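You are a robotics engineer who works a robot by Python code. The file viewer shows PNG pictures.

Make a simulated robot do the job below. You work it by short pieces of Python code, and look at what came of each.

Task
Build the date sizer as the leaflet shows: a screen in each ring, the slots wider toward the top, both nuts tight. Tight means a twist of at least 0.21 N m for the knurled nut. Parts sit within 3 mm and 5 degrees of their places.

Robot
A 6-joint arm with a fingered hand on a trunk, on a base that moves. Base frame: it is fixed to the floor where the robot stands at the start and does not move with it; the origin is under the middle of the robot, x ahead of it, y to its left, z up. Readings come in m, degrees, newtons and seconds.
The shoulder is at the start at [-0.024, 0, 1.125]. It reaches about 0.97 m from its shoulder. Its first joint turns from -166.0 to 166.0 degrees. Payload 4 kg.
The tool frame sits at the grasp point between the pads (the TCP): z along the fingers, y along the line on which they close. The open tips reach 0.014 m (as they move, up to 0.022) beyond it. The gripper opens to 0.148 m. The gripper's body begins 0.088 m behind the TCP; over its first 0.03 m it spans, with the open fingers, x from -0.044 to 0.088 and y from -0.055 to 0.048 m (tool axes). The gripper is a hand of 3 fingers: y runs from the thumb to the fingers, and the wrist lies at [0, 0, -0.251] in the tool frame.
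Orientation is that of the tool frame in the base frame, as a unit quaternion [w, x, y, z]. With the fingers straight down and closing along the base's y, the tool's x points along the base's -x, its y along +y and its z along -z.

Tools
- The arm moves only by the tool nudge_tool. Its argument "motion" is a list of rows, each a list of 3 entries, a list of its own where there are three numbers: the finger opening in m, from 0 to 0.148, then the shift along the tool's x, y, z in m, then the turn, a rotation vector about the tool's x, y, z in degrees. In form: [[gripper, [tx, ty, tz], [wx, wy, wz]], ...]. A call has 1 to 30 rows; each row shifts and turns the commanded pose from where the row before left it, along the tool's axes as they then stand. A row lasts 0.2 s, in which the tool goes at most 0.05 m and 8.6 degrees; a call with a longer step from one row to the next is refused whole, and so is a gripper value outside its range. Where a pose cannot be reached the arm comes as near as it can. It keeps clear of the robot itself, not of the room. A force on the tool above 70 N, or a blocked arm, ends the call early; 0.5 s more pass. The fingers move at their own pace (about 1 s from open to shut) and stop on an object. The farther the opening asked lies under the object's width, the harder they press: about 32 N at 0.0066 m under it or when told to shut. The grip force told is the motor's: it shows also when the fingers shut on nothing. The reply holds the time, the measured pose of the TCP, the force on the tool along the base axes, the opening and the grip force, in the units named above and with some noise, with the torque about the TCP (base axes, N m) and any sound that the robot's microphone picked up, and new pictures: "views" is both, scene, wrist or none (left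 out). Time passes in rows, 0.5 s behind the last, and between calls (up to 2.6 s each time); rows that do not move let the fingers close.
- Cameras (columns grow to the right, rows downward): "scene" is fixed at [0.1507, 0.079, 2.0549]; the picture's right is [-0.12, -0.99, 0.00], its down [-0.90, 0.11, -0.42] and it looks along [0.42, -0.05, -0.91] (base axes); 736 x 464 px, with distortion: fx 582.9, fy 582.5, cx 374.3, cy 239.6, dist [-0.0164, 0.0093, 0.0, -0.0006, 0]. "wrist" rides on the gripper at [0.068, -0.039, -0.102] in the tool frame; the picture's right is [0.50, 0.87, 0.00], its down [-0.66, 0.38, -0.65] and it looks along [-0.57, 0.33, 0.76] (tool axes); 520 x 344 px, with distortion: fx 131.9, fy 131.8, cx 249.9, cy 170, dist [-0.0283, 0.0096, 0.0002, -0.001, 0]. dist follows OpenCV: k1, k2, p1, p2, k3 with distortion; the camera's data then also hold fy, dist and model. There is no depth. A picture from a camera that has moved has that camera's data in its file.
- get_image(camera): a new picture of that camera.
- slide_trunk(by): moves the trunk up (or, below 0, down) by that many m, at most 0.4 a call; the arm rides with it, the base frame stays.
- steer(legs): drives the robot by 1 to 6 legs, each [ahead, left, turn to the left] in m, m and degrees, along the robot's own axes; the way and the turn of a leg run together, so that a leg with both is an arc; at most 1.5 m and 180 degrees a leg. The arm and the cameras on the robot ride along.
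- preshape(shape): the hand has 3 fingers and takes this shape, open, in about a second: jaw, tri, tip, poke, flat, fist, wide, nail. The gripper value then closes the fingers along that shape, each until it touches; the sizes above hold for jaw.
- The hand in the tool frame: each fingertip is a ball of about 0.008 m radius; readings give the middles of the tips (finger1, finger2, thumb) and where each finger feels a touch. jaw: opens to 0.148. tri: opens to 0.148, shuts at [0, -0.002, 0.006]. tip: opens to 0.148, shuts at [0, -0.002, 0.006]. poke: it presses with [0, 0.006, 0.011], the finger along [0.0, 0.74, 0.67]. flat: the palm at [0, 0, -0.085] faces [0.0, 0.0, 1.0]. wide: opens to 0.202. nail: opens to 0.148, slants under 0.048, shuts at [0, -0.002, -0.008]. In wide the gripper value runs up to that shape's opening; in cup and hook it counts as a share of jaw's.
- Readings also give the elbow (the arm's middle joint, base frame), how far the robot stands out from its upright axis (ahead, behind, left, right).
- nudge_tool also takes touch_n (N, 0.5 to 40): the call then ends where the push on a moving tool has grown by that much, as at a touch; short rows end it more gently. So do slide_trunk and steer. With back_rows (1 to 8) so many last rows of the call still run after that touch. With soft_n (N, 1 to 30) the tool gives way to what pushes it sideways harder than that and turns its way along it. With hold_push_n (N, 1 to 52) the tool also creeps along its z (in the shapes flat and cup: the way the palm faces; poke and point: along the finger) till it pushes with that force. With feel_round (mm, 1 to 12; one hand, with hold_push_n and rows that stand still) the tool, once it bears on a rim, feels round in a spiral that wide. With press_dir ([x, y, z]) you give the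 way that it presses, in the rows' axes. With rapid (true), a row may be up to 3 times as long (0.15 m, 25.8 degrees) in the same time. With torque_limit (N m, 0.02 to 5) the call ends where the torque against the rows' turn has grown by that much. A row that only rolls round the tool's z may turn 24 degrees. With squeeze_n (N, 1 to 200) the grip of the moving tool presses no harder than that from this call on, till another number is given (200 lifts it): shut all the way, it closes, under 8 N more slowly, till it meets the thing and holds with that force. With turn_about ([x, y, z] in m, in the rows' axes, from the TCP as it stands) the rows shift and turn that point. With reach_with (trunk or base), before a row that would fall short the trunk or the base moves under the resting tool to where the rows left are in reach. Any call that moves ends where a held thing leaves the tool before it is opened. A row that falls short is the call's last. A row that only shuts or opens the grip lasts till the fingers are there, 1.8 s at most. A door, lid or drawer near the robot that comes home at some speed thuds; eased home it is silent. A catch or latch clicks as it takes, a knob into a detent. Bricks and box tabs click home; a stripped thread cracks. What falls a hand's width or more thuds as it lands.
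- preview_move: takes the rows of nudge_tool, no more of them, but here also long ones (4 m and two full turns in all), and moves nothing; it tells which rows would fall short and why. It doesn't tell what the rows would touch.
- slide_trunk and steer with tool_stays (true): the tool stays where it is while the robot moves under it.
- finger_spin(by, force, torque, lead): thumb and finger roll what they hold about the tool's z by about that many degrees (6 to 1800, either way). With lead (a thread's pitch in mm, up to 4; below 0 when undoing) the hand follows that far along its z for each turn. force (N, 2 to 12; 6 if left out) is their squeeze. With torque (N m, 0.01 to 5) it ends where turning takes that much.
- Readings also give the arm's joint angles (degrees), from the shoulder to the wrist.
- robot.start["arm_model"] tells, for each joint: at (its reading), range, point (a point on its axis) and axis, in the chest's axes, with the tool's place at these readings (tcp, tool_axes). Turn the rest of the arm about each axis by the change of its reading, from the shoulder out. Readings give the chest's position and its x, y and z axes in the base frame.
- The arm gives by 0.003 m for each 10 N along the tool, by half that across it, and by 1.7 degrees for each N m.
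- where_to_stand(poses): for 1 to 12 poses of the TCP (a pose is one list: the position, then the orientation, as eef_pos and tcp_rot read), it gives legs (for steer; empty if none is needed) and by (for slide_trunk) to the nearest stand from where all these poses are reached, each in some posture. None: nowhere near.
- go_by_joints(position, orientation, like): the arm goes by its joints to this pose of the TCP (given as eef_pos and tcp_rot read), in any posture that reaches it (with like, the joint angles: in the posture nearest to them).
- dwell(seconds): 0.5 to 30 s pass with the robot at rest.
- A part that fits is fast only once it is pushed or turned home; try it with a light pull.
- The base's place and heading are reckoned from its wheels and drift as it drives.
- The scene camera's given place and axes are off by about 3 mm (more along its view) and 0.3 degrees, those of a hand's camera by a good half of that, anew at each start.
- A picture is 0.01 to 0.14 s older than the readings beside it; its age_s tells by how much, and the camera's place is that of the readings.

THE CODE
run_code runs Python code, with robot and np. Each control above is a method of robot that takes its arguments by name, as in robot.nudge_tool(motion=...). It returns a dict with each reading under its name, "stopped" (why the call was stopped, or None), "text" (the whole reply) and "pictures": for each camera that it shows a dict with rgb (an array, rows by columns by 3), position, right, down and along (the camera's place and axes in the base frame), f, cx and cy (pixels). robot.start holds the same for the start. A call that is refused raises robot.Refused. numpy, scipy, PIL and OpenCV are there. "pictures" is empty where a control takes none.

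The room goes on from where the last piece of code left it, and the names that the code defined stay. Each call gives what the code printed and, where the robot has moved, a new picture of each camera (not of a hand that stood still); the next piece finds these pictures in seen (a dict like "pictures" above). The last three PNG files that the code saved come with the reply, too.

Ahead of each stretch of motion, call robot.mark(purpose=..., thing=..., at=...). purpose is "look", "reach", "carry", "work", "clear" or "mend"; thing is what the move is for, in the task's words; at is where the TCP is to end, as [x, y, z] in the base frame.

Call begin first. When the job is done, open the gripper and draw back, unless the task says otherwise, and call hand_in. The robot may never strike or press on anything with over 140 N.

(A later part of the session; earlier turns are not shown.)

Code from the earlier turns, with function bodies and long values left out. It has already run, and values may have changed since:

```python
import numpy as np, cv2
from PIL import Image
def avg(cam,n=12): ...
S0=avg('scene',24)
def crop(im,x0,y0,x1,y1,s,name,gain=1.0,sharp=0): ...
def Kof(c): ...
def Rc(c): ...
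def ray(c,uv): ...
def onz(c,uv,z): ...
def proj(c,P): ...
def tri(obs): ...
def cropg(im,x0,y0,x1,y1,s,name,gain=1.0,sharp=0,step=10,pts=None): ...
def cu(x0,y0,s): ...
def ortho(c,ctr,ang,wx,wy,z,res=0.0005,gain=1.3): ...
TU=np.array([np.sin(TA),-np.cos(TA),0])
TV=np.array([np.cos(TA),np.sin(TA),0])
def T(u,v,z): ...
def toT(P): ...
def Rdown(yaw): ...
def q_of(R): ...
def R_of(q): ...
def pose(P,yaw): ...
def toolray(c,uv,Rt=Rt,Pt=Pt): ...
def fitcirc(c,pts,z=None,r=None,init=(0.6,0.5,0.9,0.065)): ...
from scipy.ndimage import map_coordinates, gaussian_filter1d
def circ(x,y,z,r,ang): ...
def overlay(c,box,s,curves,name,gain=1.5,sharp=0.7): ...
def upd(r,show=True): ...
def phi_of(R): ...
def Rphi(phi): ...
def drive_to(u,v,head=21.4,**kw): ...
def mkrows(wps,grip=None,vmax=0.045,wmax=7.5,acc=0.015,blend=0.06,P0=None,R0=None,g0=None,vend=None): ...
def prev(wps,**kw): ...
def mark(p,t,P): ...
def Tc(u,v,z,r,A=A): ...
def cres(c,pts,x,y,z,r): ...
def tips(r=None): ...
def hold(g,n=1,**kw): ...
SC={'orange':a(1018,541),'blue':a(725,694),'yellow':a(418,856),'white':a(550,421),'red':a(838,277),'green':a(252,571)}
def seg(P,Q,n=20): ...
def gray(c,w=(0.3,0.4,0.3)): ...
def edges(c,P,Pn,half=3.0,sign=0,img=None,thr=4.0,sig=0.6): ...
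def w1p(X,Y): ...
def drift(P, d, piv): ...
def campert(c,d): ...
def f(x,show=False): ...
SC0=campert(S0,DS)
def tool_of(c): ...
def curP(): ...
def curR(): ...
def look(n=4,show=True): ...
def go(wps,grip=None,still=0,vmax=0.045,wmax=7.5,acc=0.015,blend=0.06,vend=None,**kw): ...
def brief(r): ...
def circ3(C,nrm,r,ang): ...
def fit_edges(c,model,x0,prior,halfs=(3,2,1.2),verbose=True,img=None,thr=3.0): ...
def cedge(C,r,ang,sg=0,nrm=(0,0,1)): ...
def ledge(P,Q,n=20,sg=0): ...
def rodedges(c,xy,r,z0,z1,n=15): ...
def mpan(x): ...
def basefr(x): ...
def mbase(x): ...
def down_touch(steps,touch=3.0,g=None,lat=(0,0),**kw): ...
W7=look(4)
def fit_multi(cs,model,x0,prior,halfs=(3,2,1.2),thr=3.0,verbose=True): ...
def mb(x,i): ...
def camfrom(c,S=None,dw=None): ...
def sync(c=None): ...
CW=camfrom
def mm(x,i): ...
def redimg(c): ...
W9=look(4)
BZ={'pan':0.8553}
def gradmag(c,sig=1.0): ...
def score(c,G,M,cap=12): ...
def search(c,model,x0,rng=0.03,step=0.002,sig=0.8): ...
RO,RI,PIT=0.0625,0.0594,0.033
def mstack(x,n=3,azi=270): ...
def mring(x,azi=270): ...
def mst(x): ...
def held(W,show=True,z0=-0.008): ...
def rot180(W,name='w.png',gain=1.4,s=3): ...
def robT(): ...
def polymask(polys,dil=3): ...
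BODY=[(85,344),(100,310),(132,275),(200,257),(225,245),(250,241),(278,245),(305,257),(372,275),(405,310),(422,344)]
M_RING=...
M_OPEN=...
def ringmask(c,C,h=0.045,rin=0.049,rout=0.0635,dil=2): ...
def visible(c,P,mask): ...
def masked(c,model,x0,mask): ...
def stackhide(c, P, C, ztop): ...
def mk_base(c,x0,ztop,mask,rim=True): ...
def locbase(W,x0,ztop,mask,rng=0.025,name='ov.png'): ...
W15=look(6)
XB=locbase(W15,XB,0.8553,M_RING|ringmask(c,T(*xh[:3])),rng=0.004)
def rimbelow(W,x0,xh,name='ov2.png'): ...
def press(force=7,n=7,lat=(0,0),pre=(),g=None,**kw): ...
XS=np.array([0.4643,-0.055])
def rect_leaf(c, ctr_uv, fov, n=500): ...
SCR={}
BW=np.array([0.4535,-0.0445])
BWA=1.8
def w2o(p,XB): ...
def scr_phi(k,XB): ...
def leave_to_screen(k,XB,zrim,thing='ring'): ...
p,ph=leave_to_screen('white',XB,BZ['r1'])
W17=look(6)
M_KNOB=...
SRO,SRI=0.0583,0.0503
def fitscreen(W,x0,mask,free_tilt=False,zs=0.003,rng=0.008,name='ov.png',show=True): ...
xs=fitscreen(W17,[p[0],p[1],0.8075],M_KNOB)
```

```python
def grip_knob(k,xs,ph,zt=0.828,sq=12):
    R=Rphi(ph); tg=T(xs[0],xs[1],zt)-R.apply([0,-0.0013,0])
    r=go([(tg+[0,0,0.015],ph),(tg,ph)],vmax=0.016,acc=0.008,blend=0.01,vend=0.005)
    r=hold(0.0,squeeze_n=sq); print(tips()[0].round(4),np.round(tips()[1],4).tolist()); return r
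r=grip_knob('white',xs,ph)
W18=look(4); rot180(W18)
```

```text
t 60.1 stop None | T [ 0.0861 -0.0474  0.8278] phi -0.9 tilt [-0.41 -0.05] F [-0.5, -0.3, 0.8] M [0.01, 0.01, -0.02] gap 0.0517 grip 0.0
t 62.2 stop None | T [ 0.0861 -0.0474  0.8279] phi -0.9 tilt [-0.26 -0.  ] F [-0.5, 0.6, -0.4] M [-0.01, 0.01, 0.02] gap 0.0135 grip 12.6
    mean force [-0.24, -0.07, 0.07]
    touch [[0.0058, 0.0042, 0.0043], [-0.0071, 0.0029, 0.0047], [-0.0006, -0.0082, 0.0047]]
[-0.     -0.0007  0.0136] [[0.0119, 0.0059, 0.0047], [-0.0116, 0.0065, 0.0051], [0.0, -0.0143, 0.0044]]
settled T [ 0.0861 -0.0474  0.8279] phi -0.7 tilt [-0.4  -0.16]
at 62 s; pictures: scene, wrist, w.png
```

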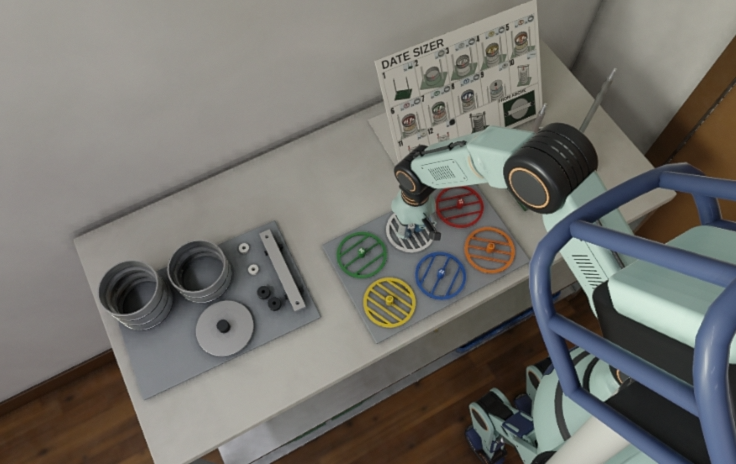

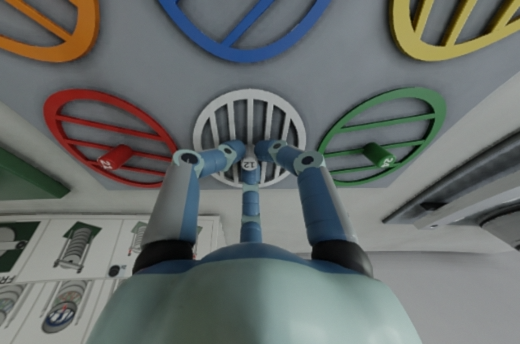

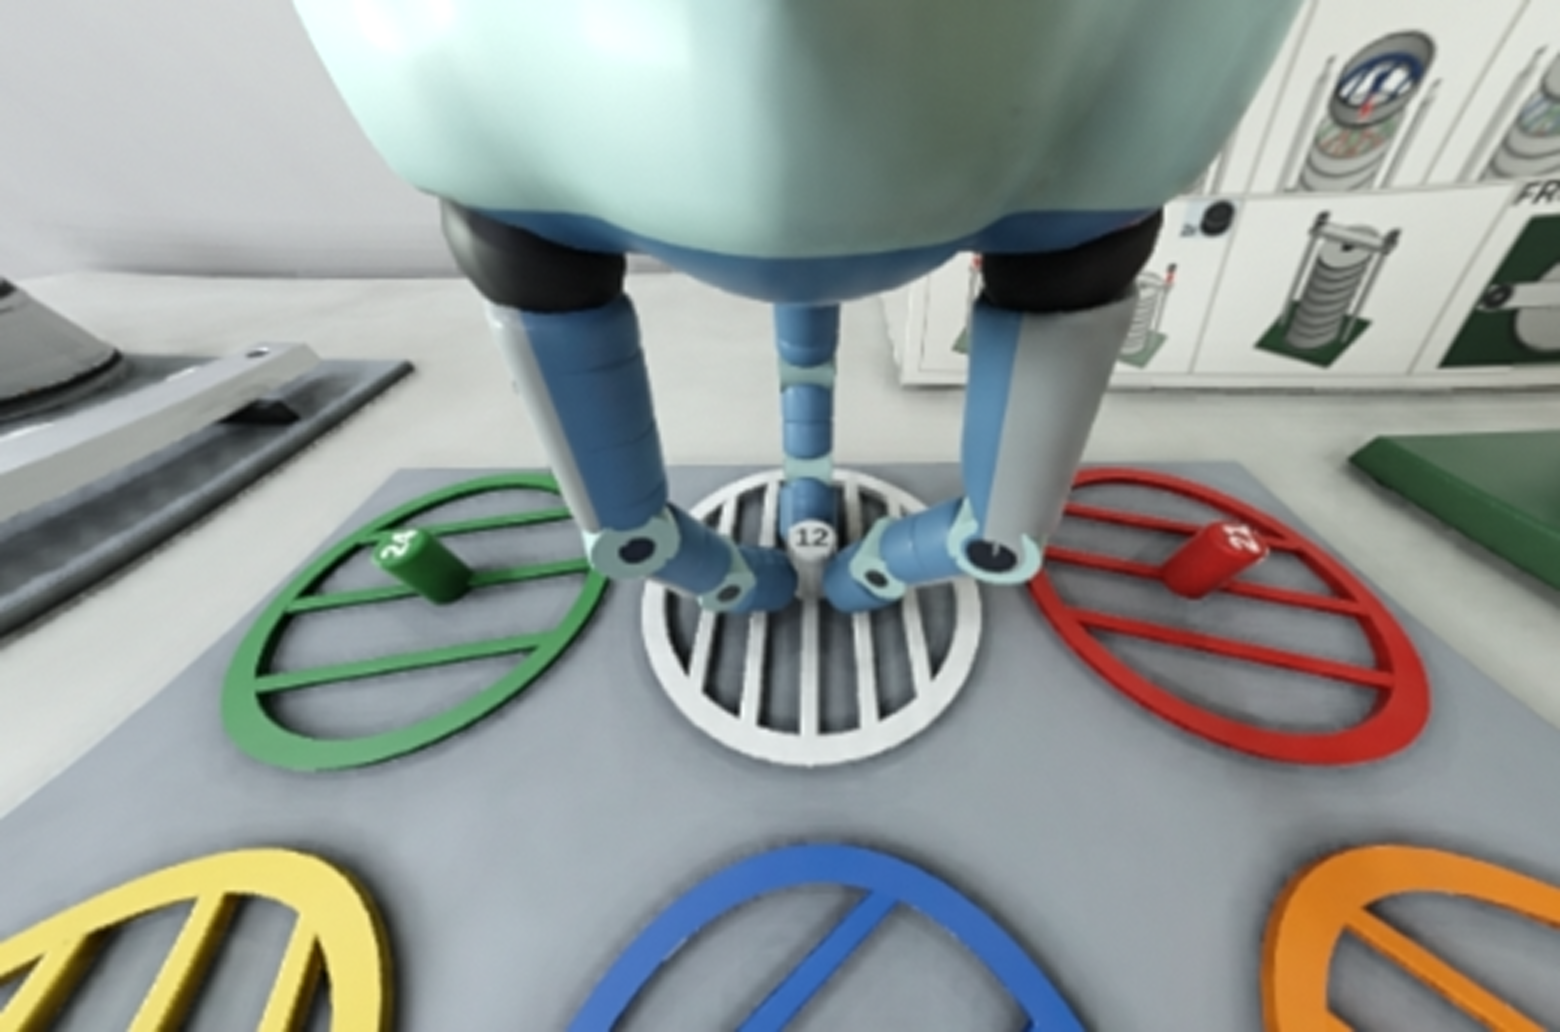

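```python
M_SHUT=polymask([BODY,[(132,275),(142,240),(168,165),(172,150),(190,147),(215,147),(230,140),(244,139),(246,160),(225,168),(200,178),(197,240),(194,260)],
 [(372,275),(358,240),(326,165),(322,150),(300,150),(280,140),(255,139),(254,160),(275,168),(298,178),(306,240),(310,260)],[(240,150),(260,150),(262,245),(240,245)]])
def carry_screen(k,XB,XS,zrim):
    P=toT(curP()); ph0=phi_of(curR()); ph=XB[2]; rel=Rphi(ph).apply([*tips()[0][:2],0]); tg=np.array([XS[0]-rel@TU,XS[1]-rel@TV])
    mark('carry',k+' screen',T(tg[0],tg[1],zrim-0.003))
    zc=zrim+0.045; vf=min(XS[1]-0.10,0)
    wp=[(T(P[0],P[1],0.885),ph0),(T(0.32,vf,zc if zc<0.96 else zc-0.01),ph0+0.85*(ph-ph0)),(T(tg[0],vf,zc),ph),(T(tg[0],tg[1],zc),ph),(T(tg[0],tg[1],zrim+0.031),ph)]
    return go(wp,grip=0.0,blend=0.05,acc=0.012,vmax=0.04,vend=0.006)
r=carry_screen('white',XB,XS,BZ['r1'])
W19=look(6); P=toT(curP())
xs=fitscreen(W19,[P[0],P[1],P[2]-0.019],M_SHUT,True,rng=0.002); rot180(W19)
```

```text
t 66.2 stop None | T [ 0.464  -0.0547  0.9203] phi 0.8 tilt [ 0.1  -0.05] F [-0.5, -0.5, -1.3] M [0.02, -0.04, 0.0] gap 0.0135 grip 12.0
    touch [[0.0049, 0.0032, 0.0049], [-0.0073, 0.0031, 0.0049], [0.0004, -0.009, 0.0052]]
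settled T [ 0.464  -0.0547  0.9203] phi 0.8 tilt [ 0.1 -0. ]
  edges [(41, 57, 0.22), (34, 55, 0.13)]
screen [ 0.4659 -0.0558  0.902   0.0352 -0.0116] rel TCP [ 0.0018 -0.0011 -0.0183]
at 66 s; pictures: scene, wrist, ov.png, w.png
```

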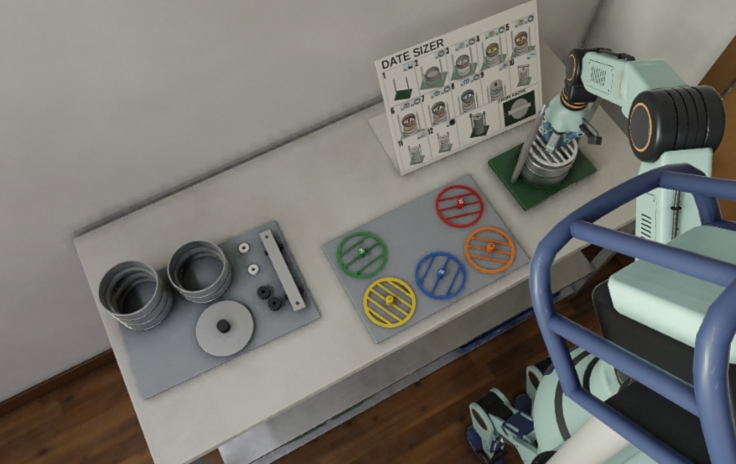

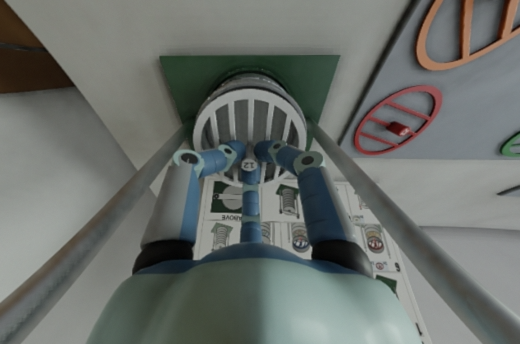

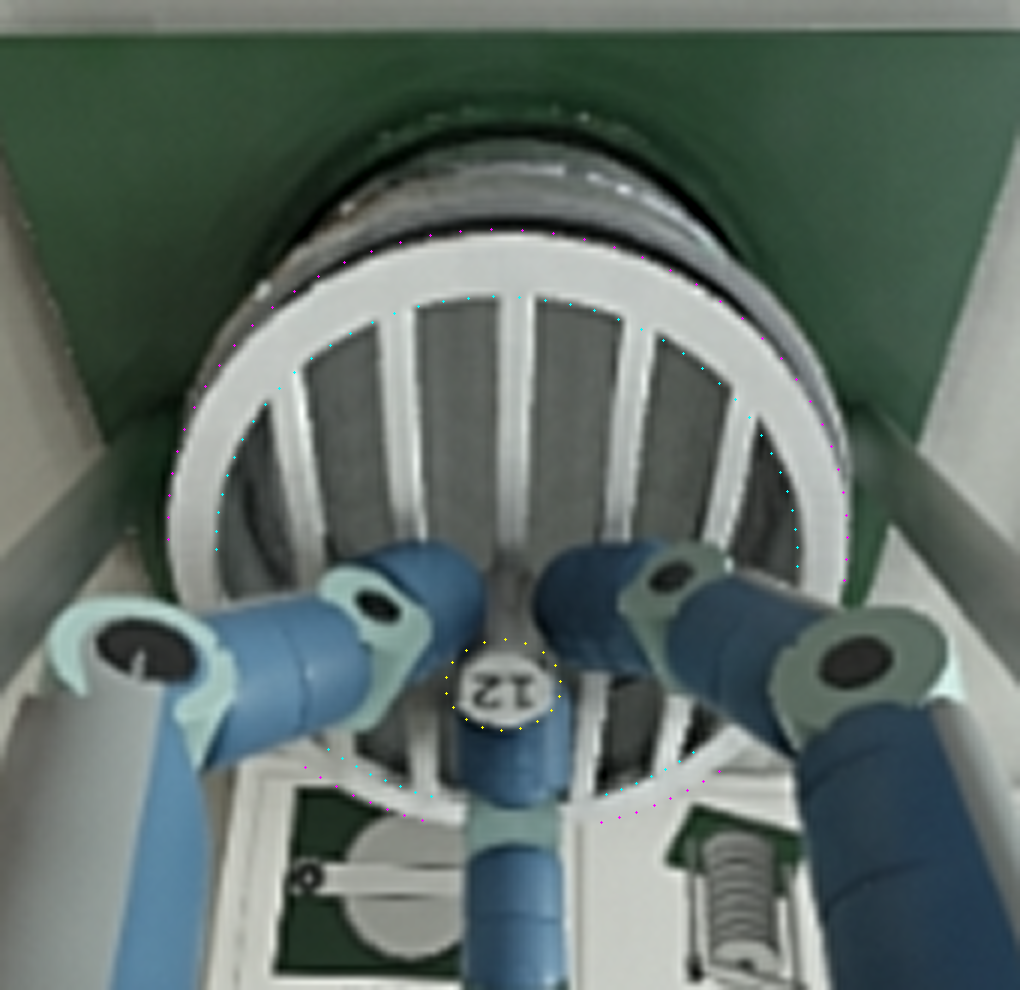

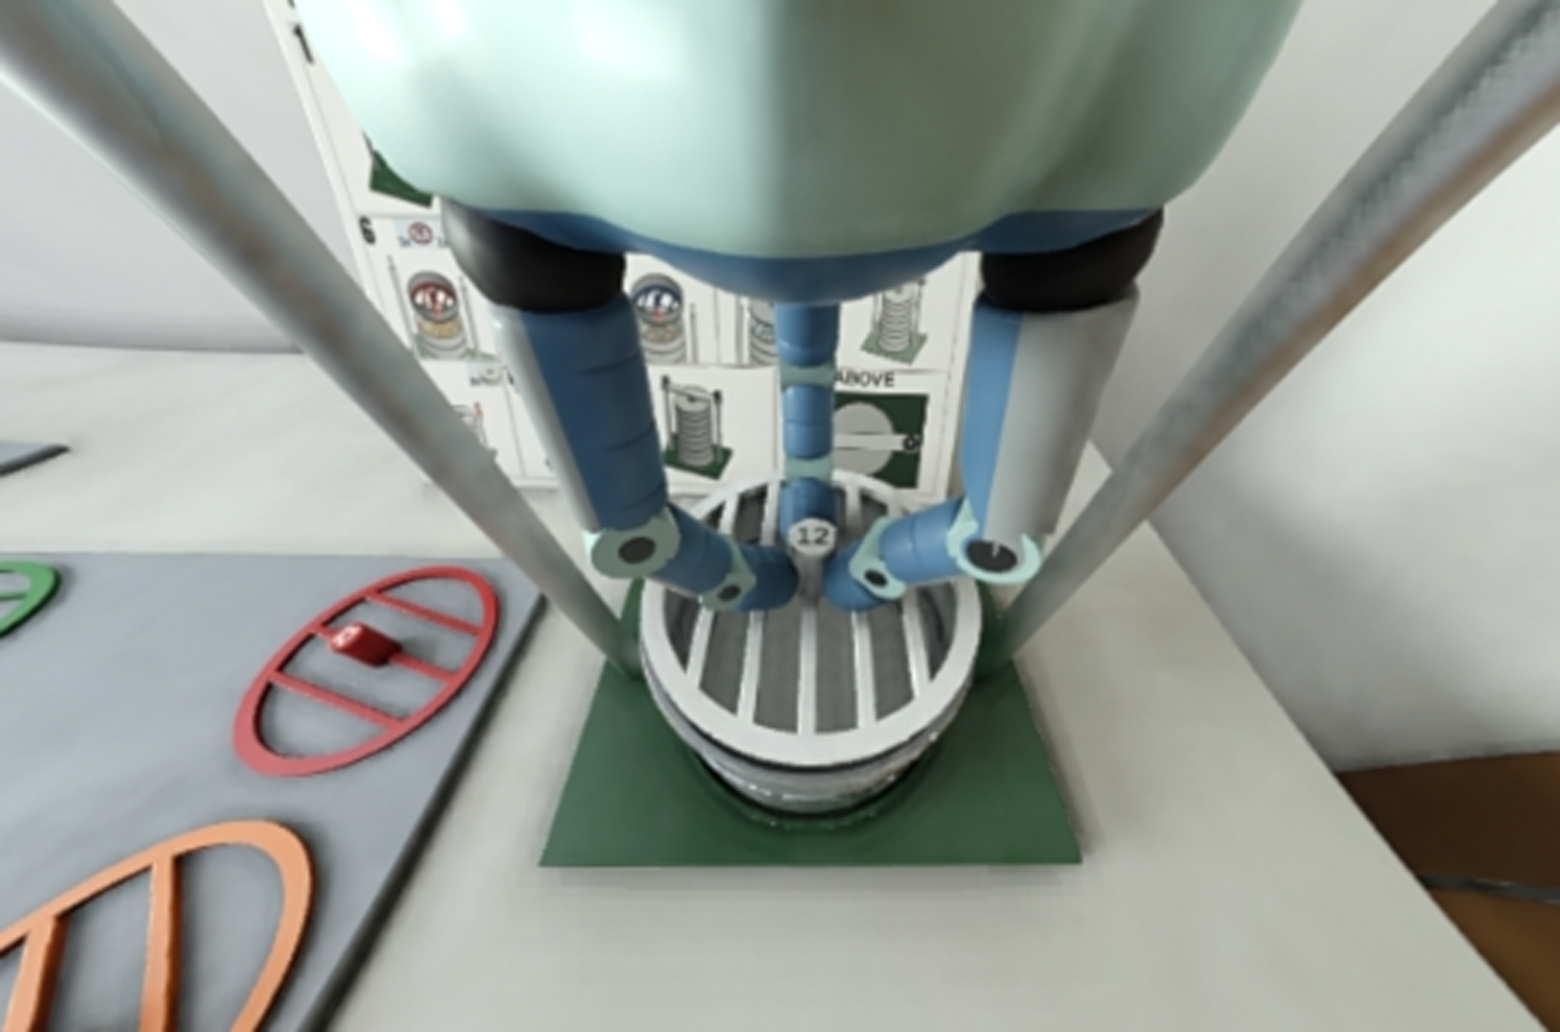

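```python
def diskmask(c,C,r,h=0.005,dil=2):
    m=np.zeros((344,520),np.uint8); a=np.arange(0,360,5)
    cv2.fillConvexPoly(m,cv2.convexHull(np.vstack([proj(c,circ(*C,r,a)),proj(c,circ(C[0],C[1],C[2]-h,r,a))]).round().astype(np.int32)),1)
    return cv2.dilate(m,np.ones((2*dil+1,2*dil+1),np.uint8))>0
def heldscreen(W,name='ov2.png'):
    c=CW(W); tp,_=tips(W['st']); K=toT(c['P']+c['R'].apply([tp[0],tp[1],0.005]))
    def m0(x):
        C=T(*x[:3]); nrm=np.array([0,0,1])+x[3]*TU+x[4]*TV; return [cedge(C,SRO,np.r_[0:360:4],0,nrm),cedge(C,SRI,np.r_[0:360:4],0,nrm)]
    x=np.r_[K[0],K[1],K[2]-0.0135,0,0]; m=masked(c,m0,x,M_SHUT)
    x,E=fit_edges(c,m,x,lambda x:[(x[2]-K[2]+0.0135)/0.002,x[3]/0.01,x[4]/0.01,(x[0]+0.0135*x[3]-K[0])/0.0003,(x[1]+0.0135*x[4]-K[1])/0.0005],halfs=(2.5,1.5,1),verbose=False)
    print('held screen',x.round(4),'tips',K.round(4))
    if name: overlay(c,(165,50,335,215),5,[q[0] for q in m(x)],name,1.5)
    return x
xs=heldscreen(W19); c=CW(W19)
XB=locbase(W19,XB,BZ['r1'],M_SHUT|diskmask(c,T(*xs[:3]),0.059),rng=0.003)
```

```text
held screen [ 0.4649 -0.0557  0.9027  0.0023  0.0096] tips [ 0.4657 -0.0543  0.9153]
  edges [(22, 40, 0.37), (20, 24, 0.14), (8, 23, 0.84), (26, 31, 0.34), (14, 26, 0.49), (22, 23, 0.17), (31, 31, 0.17)]
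base [ 0.4657 -0.0554  1.5859]
at 66 s; pictures: ov2.png, ov.png
```

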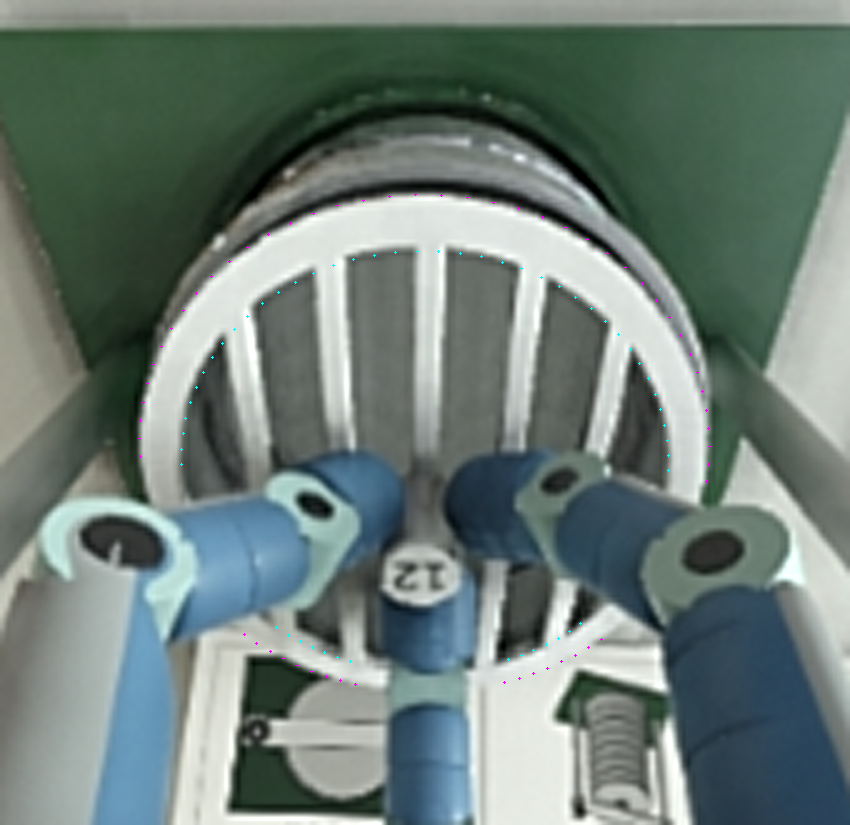

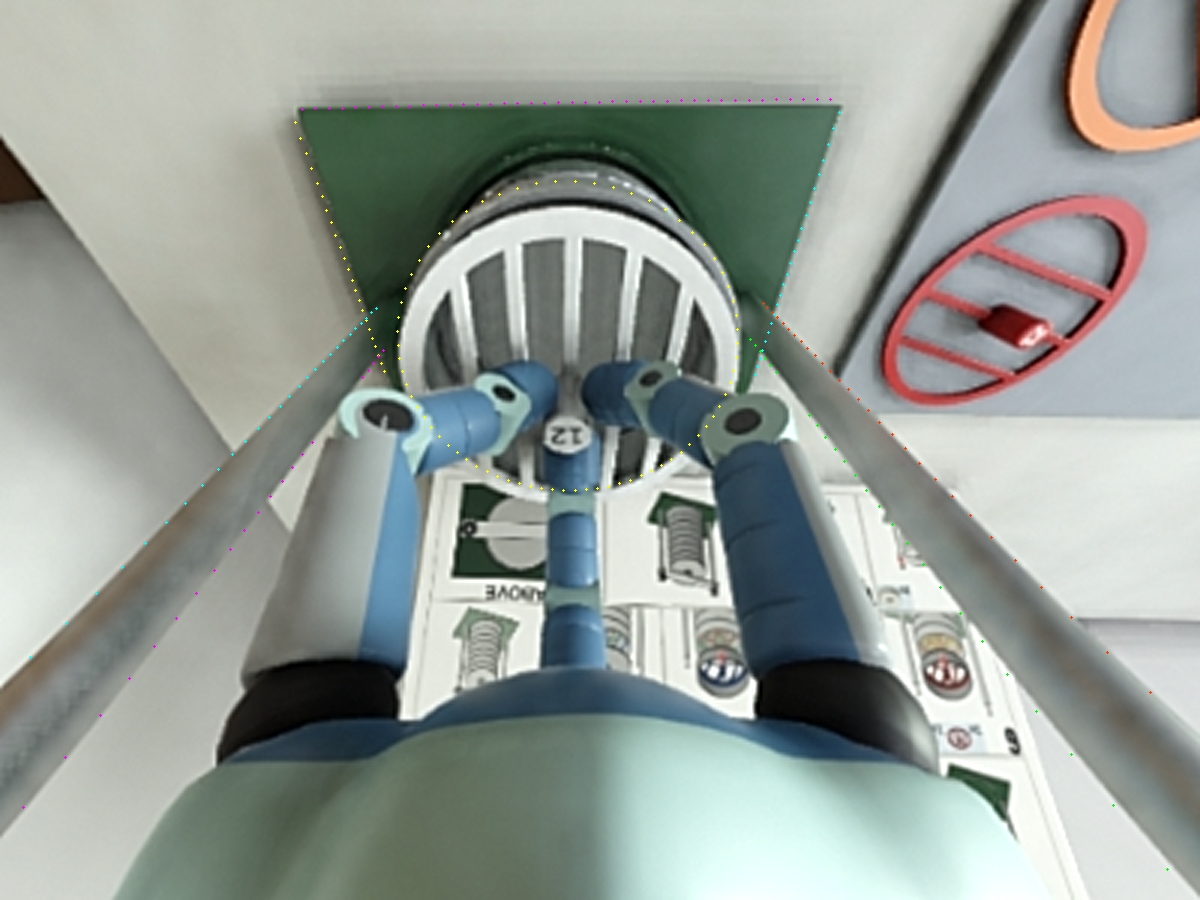

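```python
XB[2]=1.1
mark('work','white screen',T(0.4635,-0.0545,0.885))
r=press(3.5,9,(-0.0007,0.0003),pre=(0.004,0.005,0.004))
W20=look(4); xs=heldscreen(W20)
```

```text
t 69.1 stop None | T [ 0.4629 -0.0553  0.8922] phi 0.8 tilt [0.2  0.16] F [-0.2, -0.3, -0.9] M [-0.01, 0.01, 0.01] gap 0.0134 grip 11.7
    mean force [0.11, -0.16, -0.27]
    touch [[0.0059, 0.0027, 0.0052], [-0.0075, 0.0024, 0.0052], [-0.0002, -0.0092, 0.0053]]
   F uv [ 0.19  0.04 -0.27] M uv [-0.01 -0.01]
settled T [ 0.4629 -0.0553  0.8922] phi 0.9 tilt [0.18 0.01]
held screen [ 0.4643 -0.0566  0.8732  0.0086 -0.0116] tips [ 0.4643 -0.0551  0.8872]
at 69 s; pictures: scene, wrist, ov2.png
```

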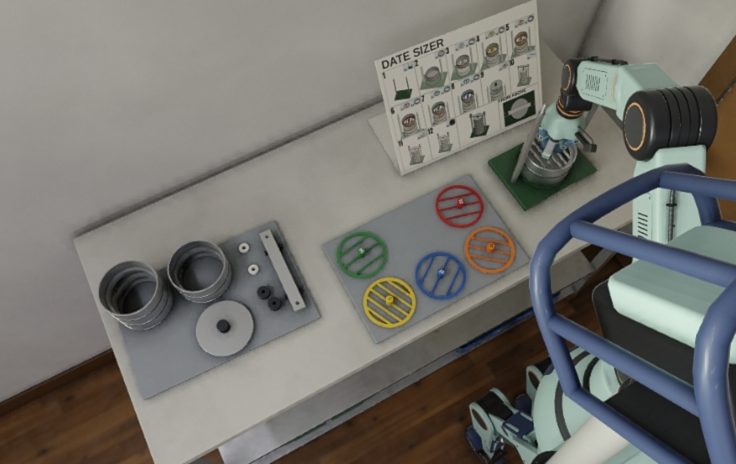

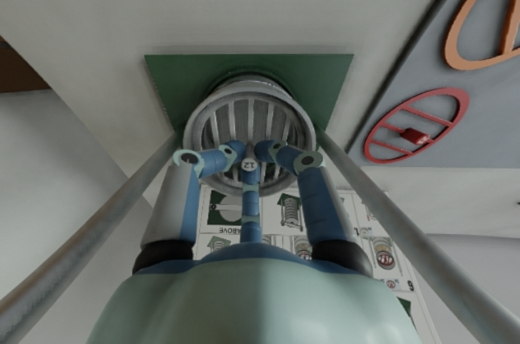

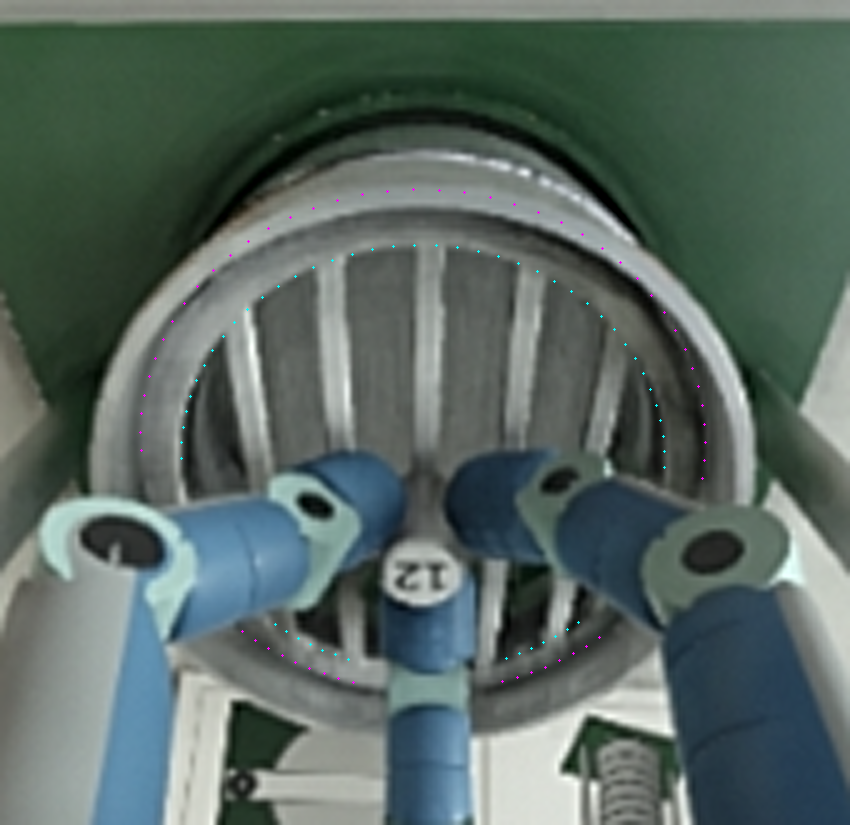

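```python
r=press(5,7,(0,0.0004),pre=(0.002,))
W21=look(4); xs=heldscreen(W21)
```

```text
t 71.1 stop None | T [ 0.4638 -0.056   0.8809] phi 0.8 tilt [0.2  0.16] F [-0.3, 0.7, 4.9] M [-0.04, 0.01, -0.01] gap 0.014 grip 12.2
    mean force [-0.23, 0.17, 1.0]
    touch [[0.0063, 0.0032, 0.0054], [-0.0074, 0.0034, 0.005], [0.0, -0.0094, 0.0048]]
   F uv [-0.24 -0.15  1.  ] M uv [-0.02 -0.03]
settled T [ 0.4638 -0.056   0.8809] phi 0.8 tilt [0.25 0.06]
held screen [ 0.4651 -0.0577  0.8658  0.0012  0.0363] tips [ 0.4653 -0.0558  0.8759]
at 71 s; pictures: scene, wrist, ov2.png
```

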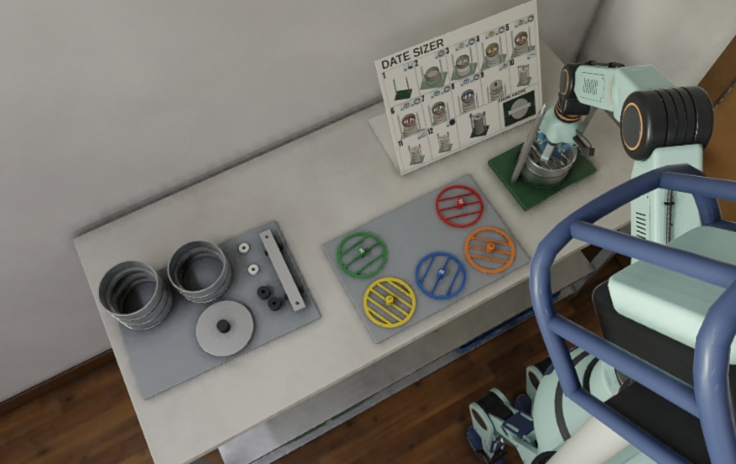

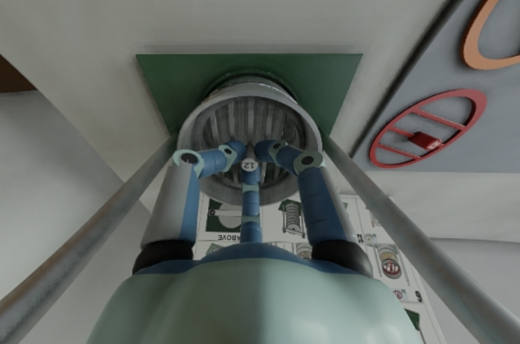

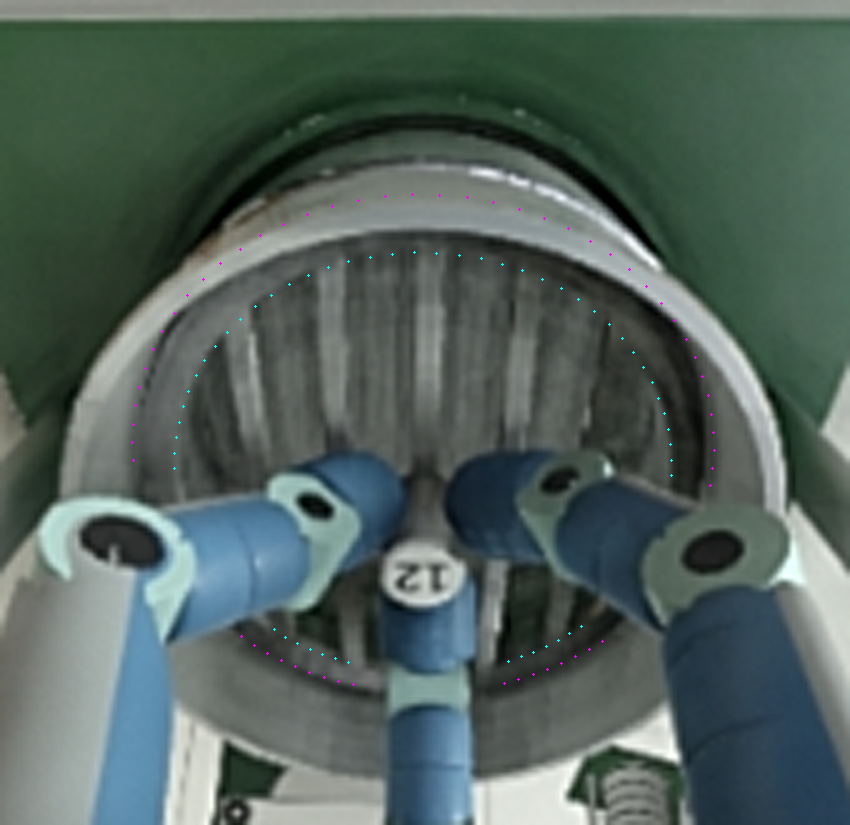

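```python
def leave_to_ring(thing,zrim,uL,ph,tgt,zh=0.96):
    P=toT(curP()); rb,h=robT()
    mark('clear',thing,T(P[0],P[1]-0.13,zrim+0.04))
    hold(0.036)
    mark('reach','ring',T(*tgt))
    z1=zrim+0.04; ue=tgt[0]-0.015+(rb[0]-uL)
    wp=[(T(P[0],P[1],z1),None,0.036),(T(P[0]-0.01,P[1]-0.125,z1),None,0.045),(T(0.30,P[1]-0.125,0.6*z1+0.4*zh),0.35*ph,0.09),(T(ue,-0.065,zh),ph,0.148)]
    r=go(wp,grip=0.036,blend=0.04)
    r=drive_to(uL+0.015,-0.54,head=21.4)
def find_ring(W,x0,n,rng=0.03,name='ov.png',azi=270):
    c=CW(W)
    def m0(x):
        C=T(*x[:3]); return [cedge(C,RI,np.r_[0:360:5],-1)]+[cedge(C-[0,0,k*0.0338],RO,np.r_[azi-50:azi+50:5]) for k in range(1,n+1)]
    x=search(c,masked(c,m0,x0,M_OPEN),x0,rng,0.0015)
    m=masked(c,lambda x:m0(x)[:1],x,M_OPEN)
    x,E=fit_edges(c,m,x,lambda x:[(x[2]-x0[2])/0.0007],halfs=(2,1.2,0.8)); print('ring',x.round(4))
    if name: overlay(c,(140,90,360,250),6,[q[0] for q in m0(x)],name,1.4)
    return x
leave_to_ring('white screen',BZ['r1'],-0.22,20,(-0.39,0.08,0.872))
W22=look(4); XR=find_ring(W22,[-0.39,0.08,0.880],2)
S22=avg('scene',4); cropg(S22['f32'],500,110,600,205,9,'c2.png',1.8,0.7)
```

```text
t 72.8 stop None | T [ 0.4639 -0.0561  0.8809] phi 0.8 tilt [0.15 0.05] F [0.5, 0.0, 0.4] M [0.03, 0.0, 0.0] gap 0.0361 grip 0.0
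    mean force [-0.04, 0.4, 0.87]
t 76.6 stop None | T [ 0.0397 -0.0641  0.9588] phi 20.2 tilt [-0.02  0.36] F [-0.2, -0.2, -0.7] M [0.0, 0.01, -0.02] gap 0.1481 grip 0.0
t 80.9 stop None | T [-0.388  -0.0602  0.9565] phi 19.9 tilt [-0.05  0.25] F [0.3, 0.1, 0.6] M [0.02, -0.01, -0.02] gap 0.1481 grip 0.1
leg [ 0.004  0.43  -0.5  ] robot T [-0.2035 -0.5395  0.    ] 21.7 out [0.57, 0.278, 0.334, 0.26]
settled T [-0.388  -0.0602  0.9565] phi 19.9 tilt [-0.01  0.36]
  edges [(56, 58, 0.09)]
ring [-0.3929  0.0806  0.8791]
at 81 s; pictures: scene, wrist, ov.png, c2.png
```

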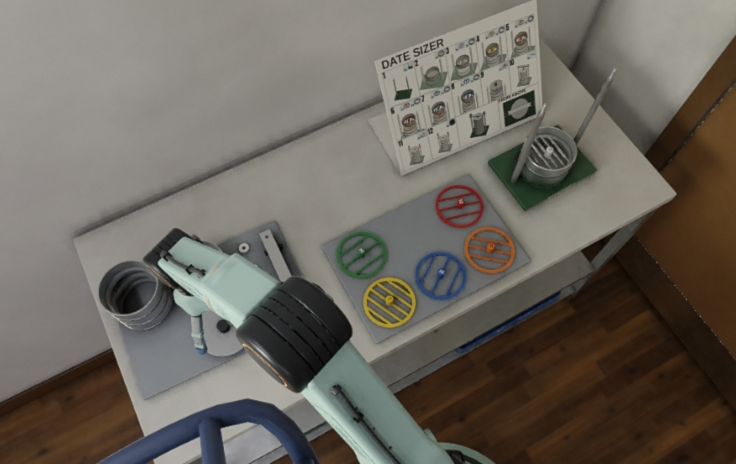

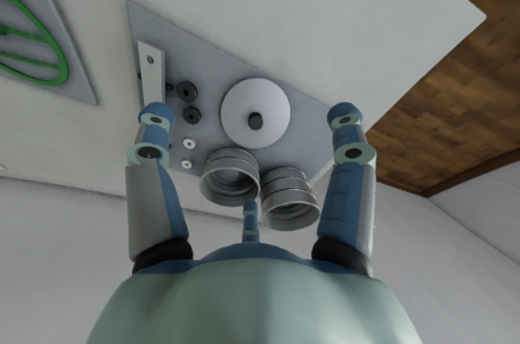

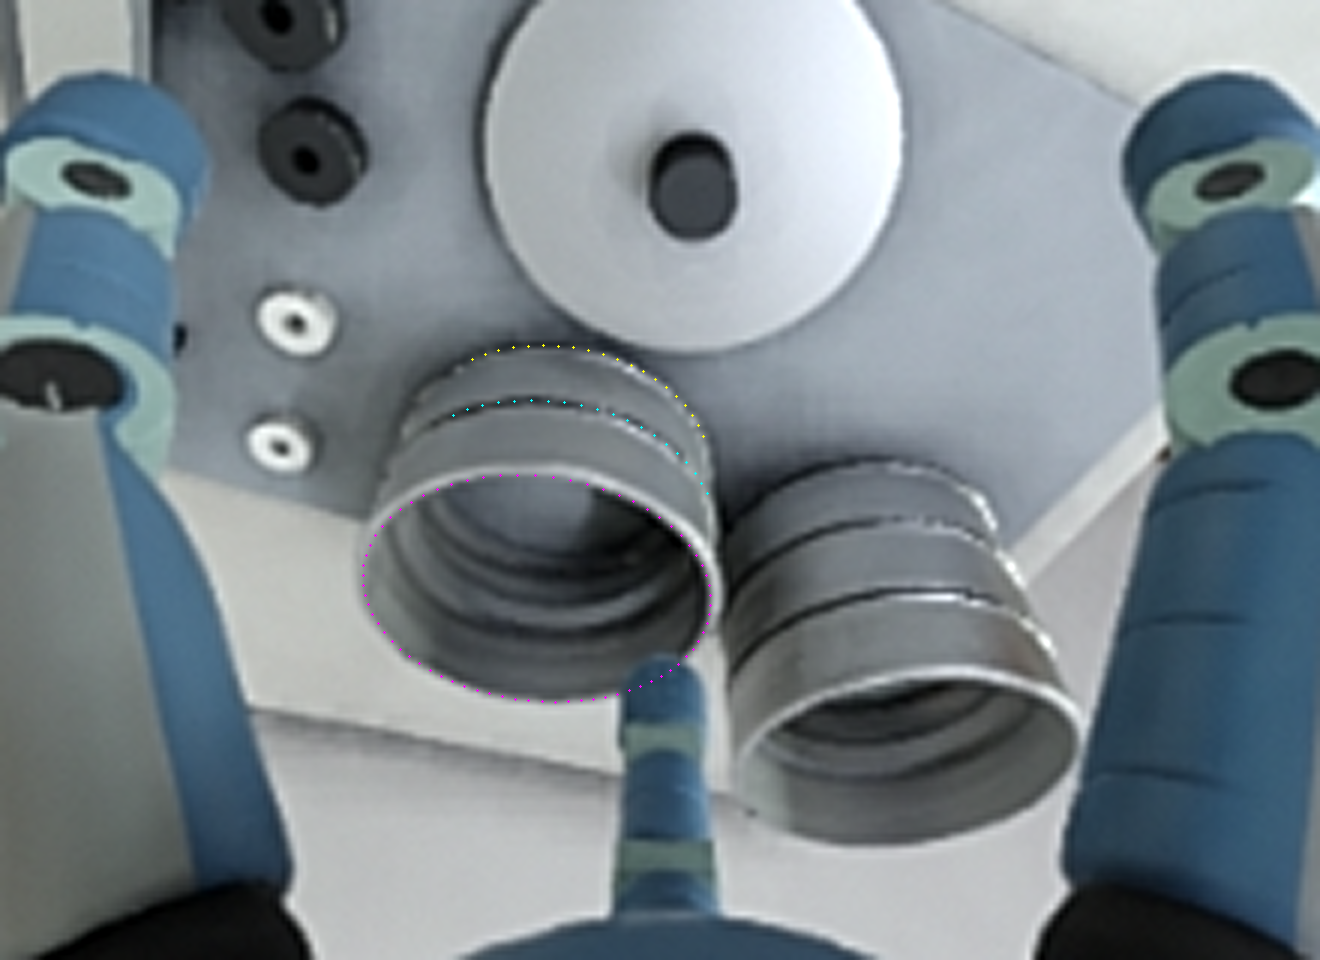

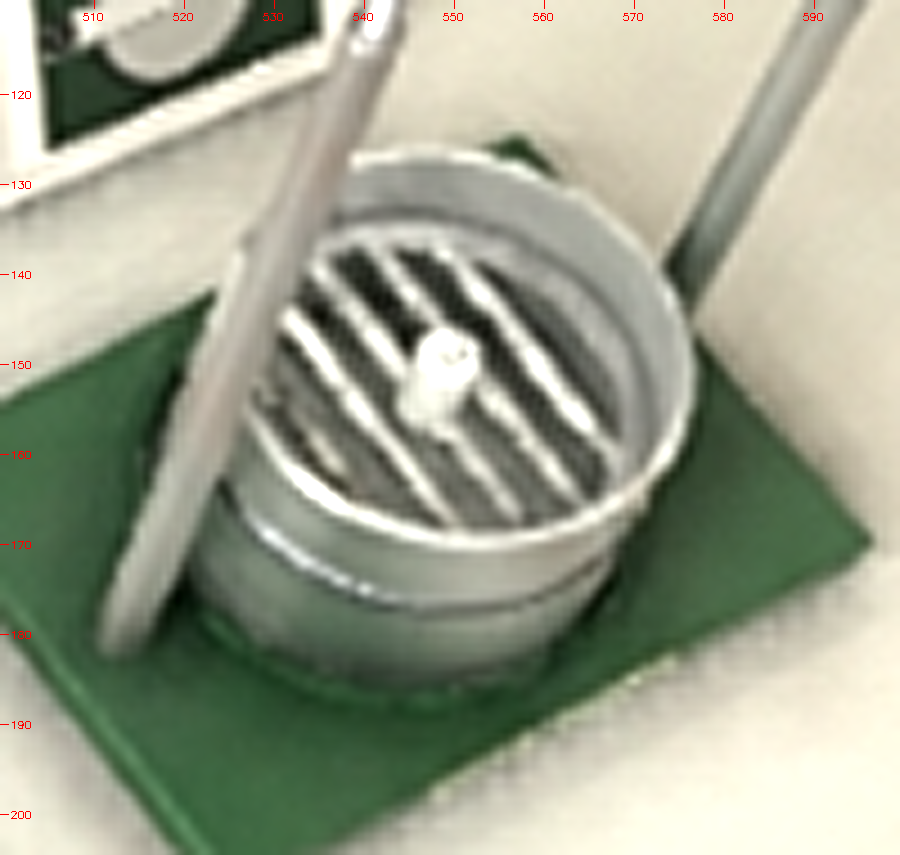

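```python
def grip_ring(XR,ph):
    tg=T(XR[0],XR[1],XR[2]-0.008)-Rphi(ph).apply([0.0005,-0.0015,0]); P=toT(curP())
    mark('reach','ring',tg)
    r=go([(tg+[0,0,max(0.05,P[2]-tg[2]-0.025)],ph),(tg,ph)],vmax=0.035,acc=0.012,blend=0.025,vend=0.005)
    e=toT(r['eef_pos'])-toT(tg); print('   err',e.round(4))
    assert np.hypot(e[0],e[1])<0.006 and abs(r['contact_force'][2])<3
    r=hold(0.10,squeeze_n=18); print(tips()[0].round(4))
    assert 0.116<r['finger_gap']<0.125 and len(r.get('touch',[]))==3
def carry_ring(ph,zrim,XB,uR=0.225):
    P=toT(curP()); rb,h=robT(); zc=zrim+0.072
    mark('carry','ring',T(XB[0],XB[1],zrim+0.026))
    z1=P[2]+0.05; z2=max(P[2]+0.06,0.5*(P[2]+0.06+zc),0.91)
    r=go([(T(P[0],P[1],z1),ph),(T(P[0]+0.12,P[1]-0.11,z2),0.75*ph),(T(XB[0]-(uR-rb[0]),XB[1]-0.135,zc),1.1)],grip=0.10,blend=0.025,acc=0.012)
    assert not r['stopped']
    r=drive_to(uR-0.011,-0.54,head=21.4)
    W=look(5); xh,_=held(W); c=CW(W)
    X=locbase(W,[XB[0],XB[1],1.1],zrim,M_RING|ringmask(c,T(*xh[:3]))); return W,xh,X
grip_ring(XR,20)
W23,xh,XB=carry_ring(20,BZ['r1'],XB)
```

```text
t 82.9 stop None | T [-0.3951  0.0809  0.8704] phi 20.0 tilt [0.03 0.11] F [-0.1, -0.6, -0.2] M [0.02, 0.02, -0.01] gap 0.1481 grip 0.0
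   err [-0.0009 -0.0005 -0.0007]
t 84.0 stop None | T [-0.3951  0.0807  0.8722] phi 20.0 tilt [-0.05  0.25] F [-0.6, 0.3, 0.2] M [0.07, 0.04, -0.03] gap 0.1218 grip 17.6
    mean force [0.09, 0.02, 0.13]
    touch [[0.0527, 0.0307, 0.007], [-0.0523, 0.0294, 0.0077], [-0.0002, -0.0652, 0.0017]]
[ 0.0008 -0.0032  0.0666]
t 88.1 stop None | T [ 0.039  -0.1883  0.9623] phi 1.3 tilt [ 0.21 -0.1 ] F [-0.4, 0.7, -1.0] M [0.01, 0.02, -0.02] gap 0.1203 grip 18.1
    touch [[0.0534, 0.0311, 0.0077], [-0.0521, 0.0302, 0.0061], [0.0009, -0.0644, 0.0012]]
t 92.1 stop None | T [ 0.4656 -0.1945  0.9612] phi 0.3 tilt [ 0.21 -0.1 ] F [0.8, 0.3, -1.1] M [-0.01, -0.04, -0.01] gap 0.1203 grip 18.1
    touch [[0.0526, 0.0317, 0.0073], [-0.0522, 0.0296, 0.0071], [-0.0006, -0.064, 0.0008]]
leg [-0.002 -0.418 -0.3  ] robot T [ 0.2169 -0.5402  0.    ] 21.2 out [0.431, 0.278, 0.334, 0.323]
settled T [ 0.4656 -0.1945  0.9612] phi 0.5 tilt [ 0.24 -0.09]
held ring [ 0.4675 -0.1965  0.9699 -0.0288  0.0375] tips [ 0.4674 -0.1967  0.9692] rel TCP [ 0.0019 -0.002   0.0087]
  edges [(31, 34, 0.23), (13, 13, 0.28), (13, 16, 0.82), (14, 15, 0.62), (12, 12, 0.02)]
base [ 0.4626 -0.0526  1.3337]
at 92 s; pictures: scene, wrist, ov.png
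```

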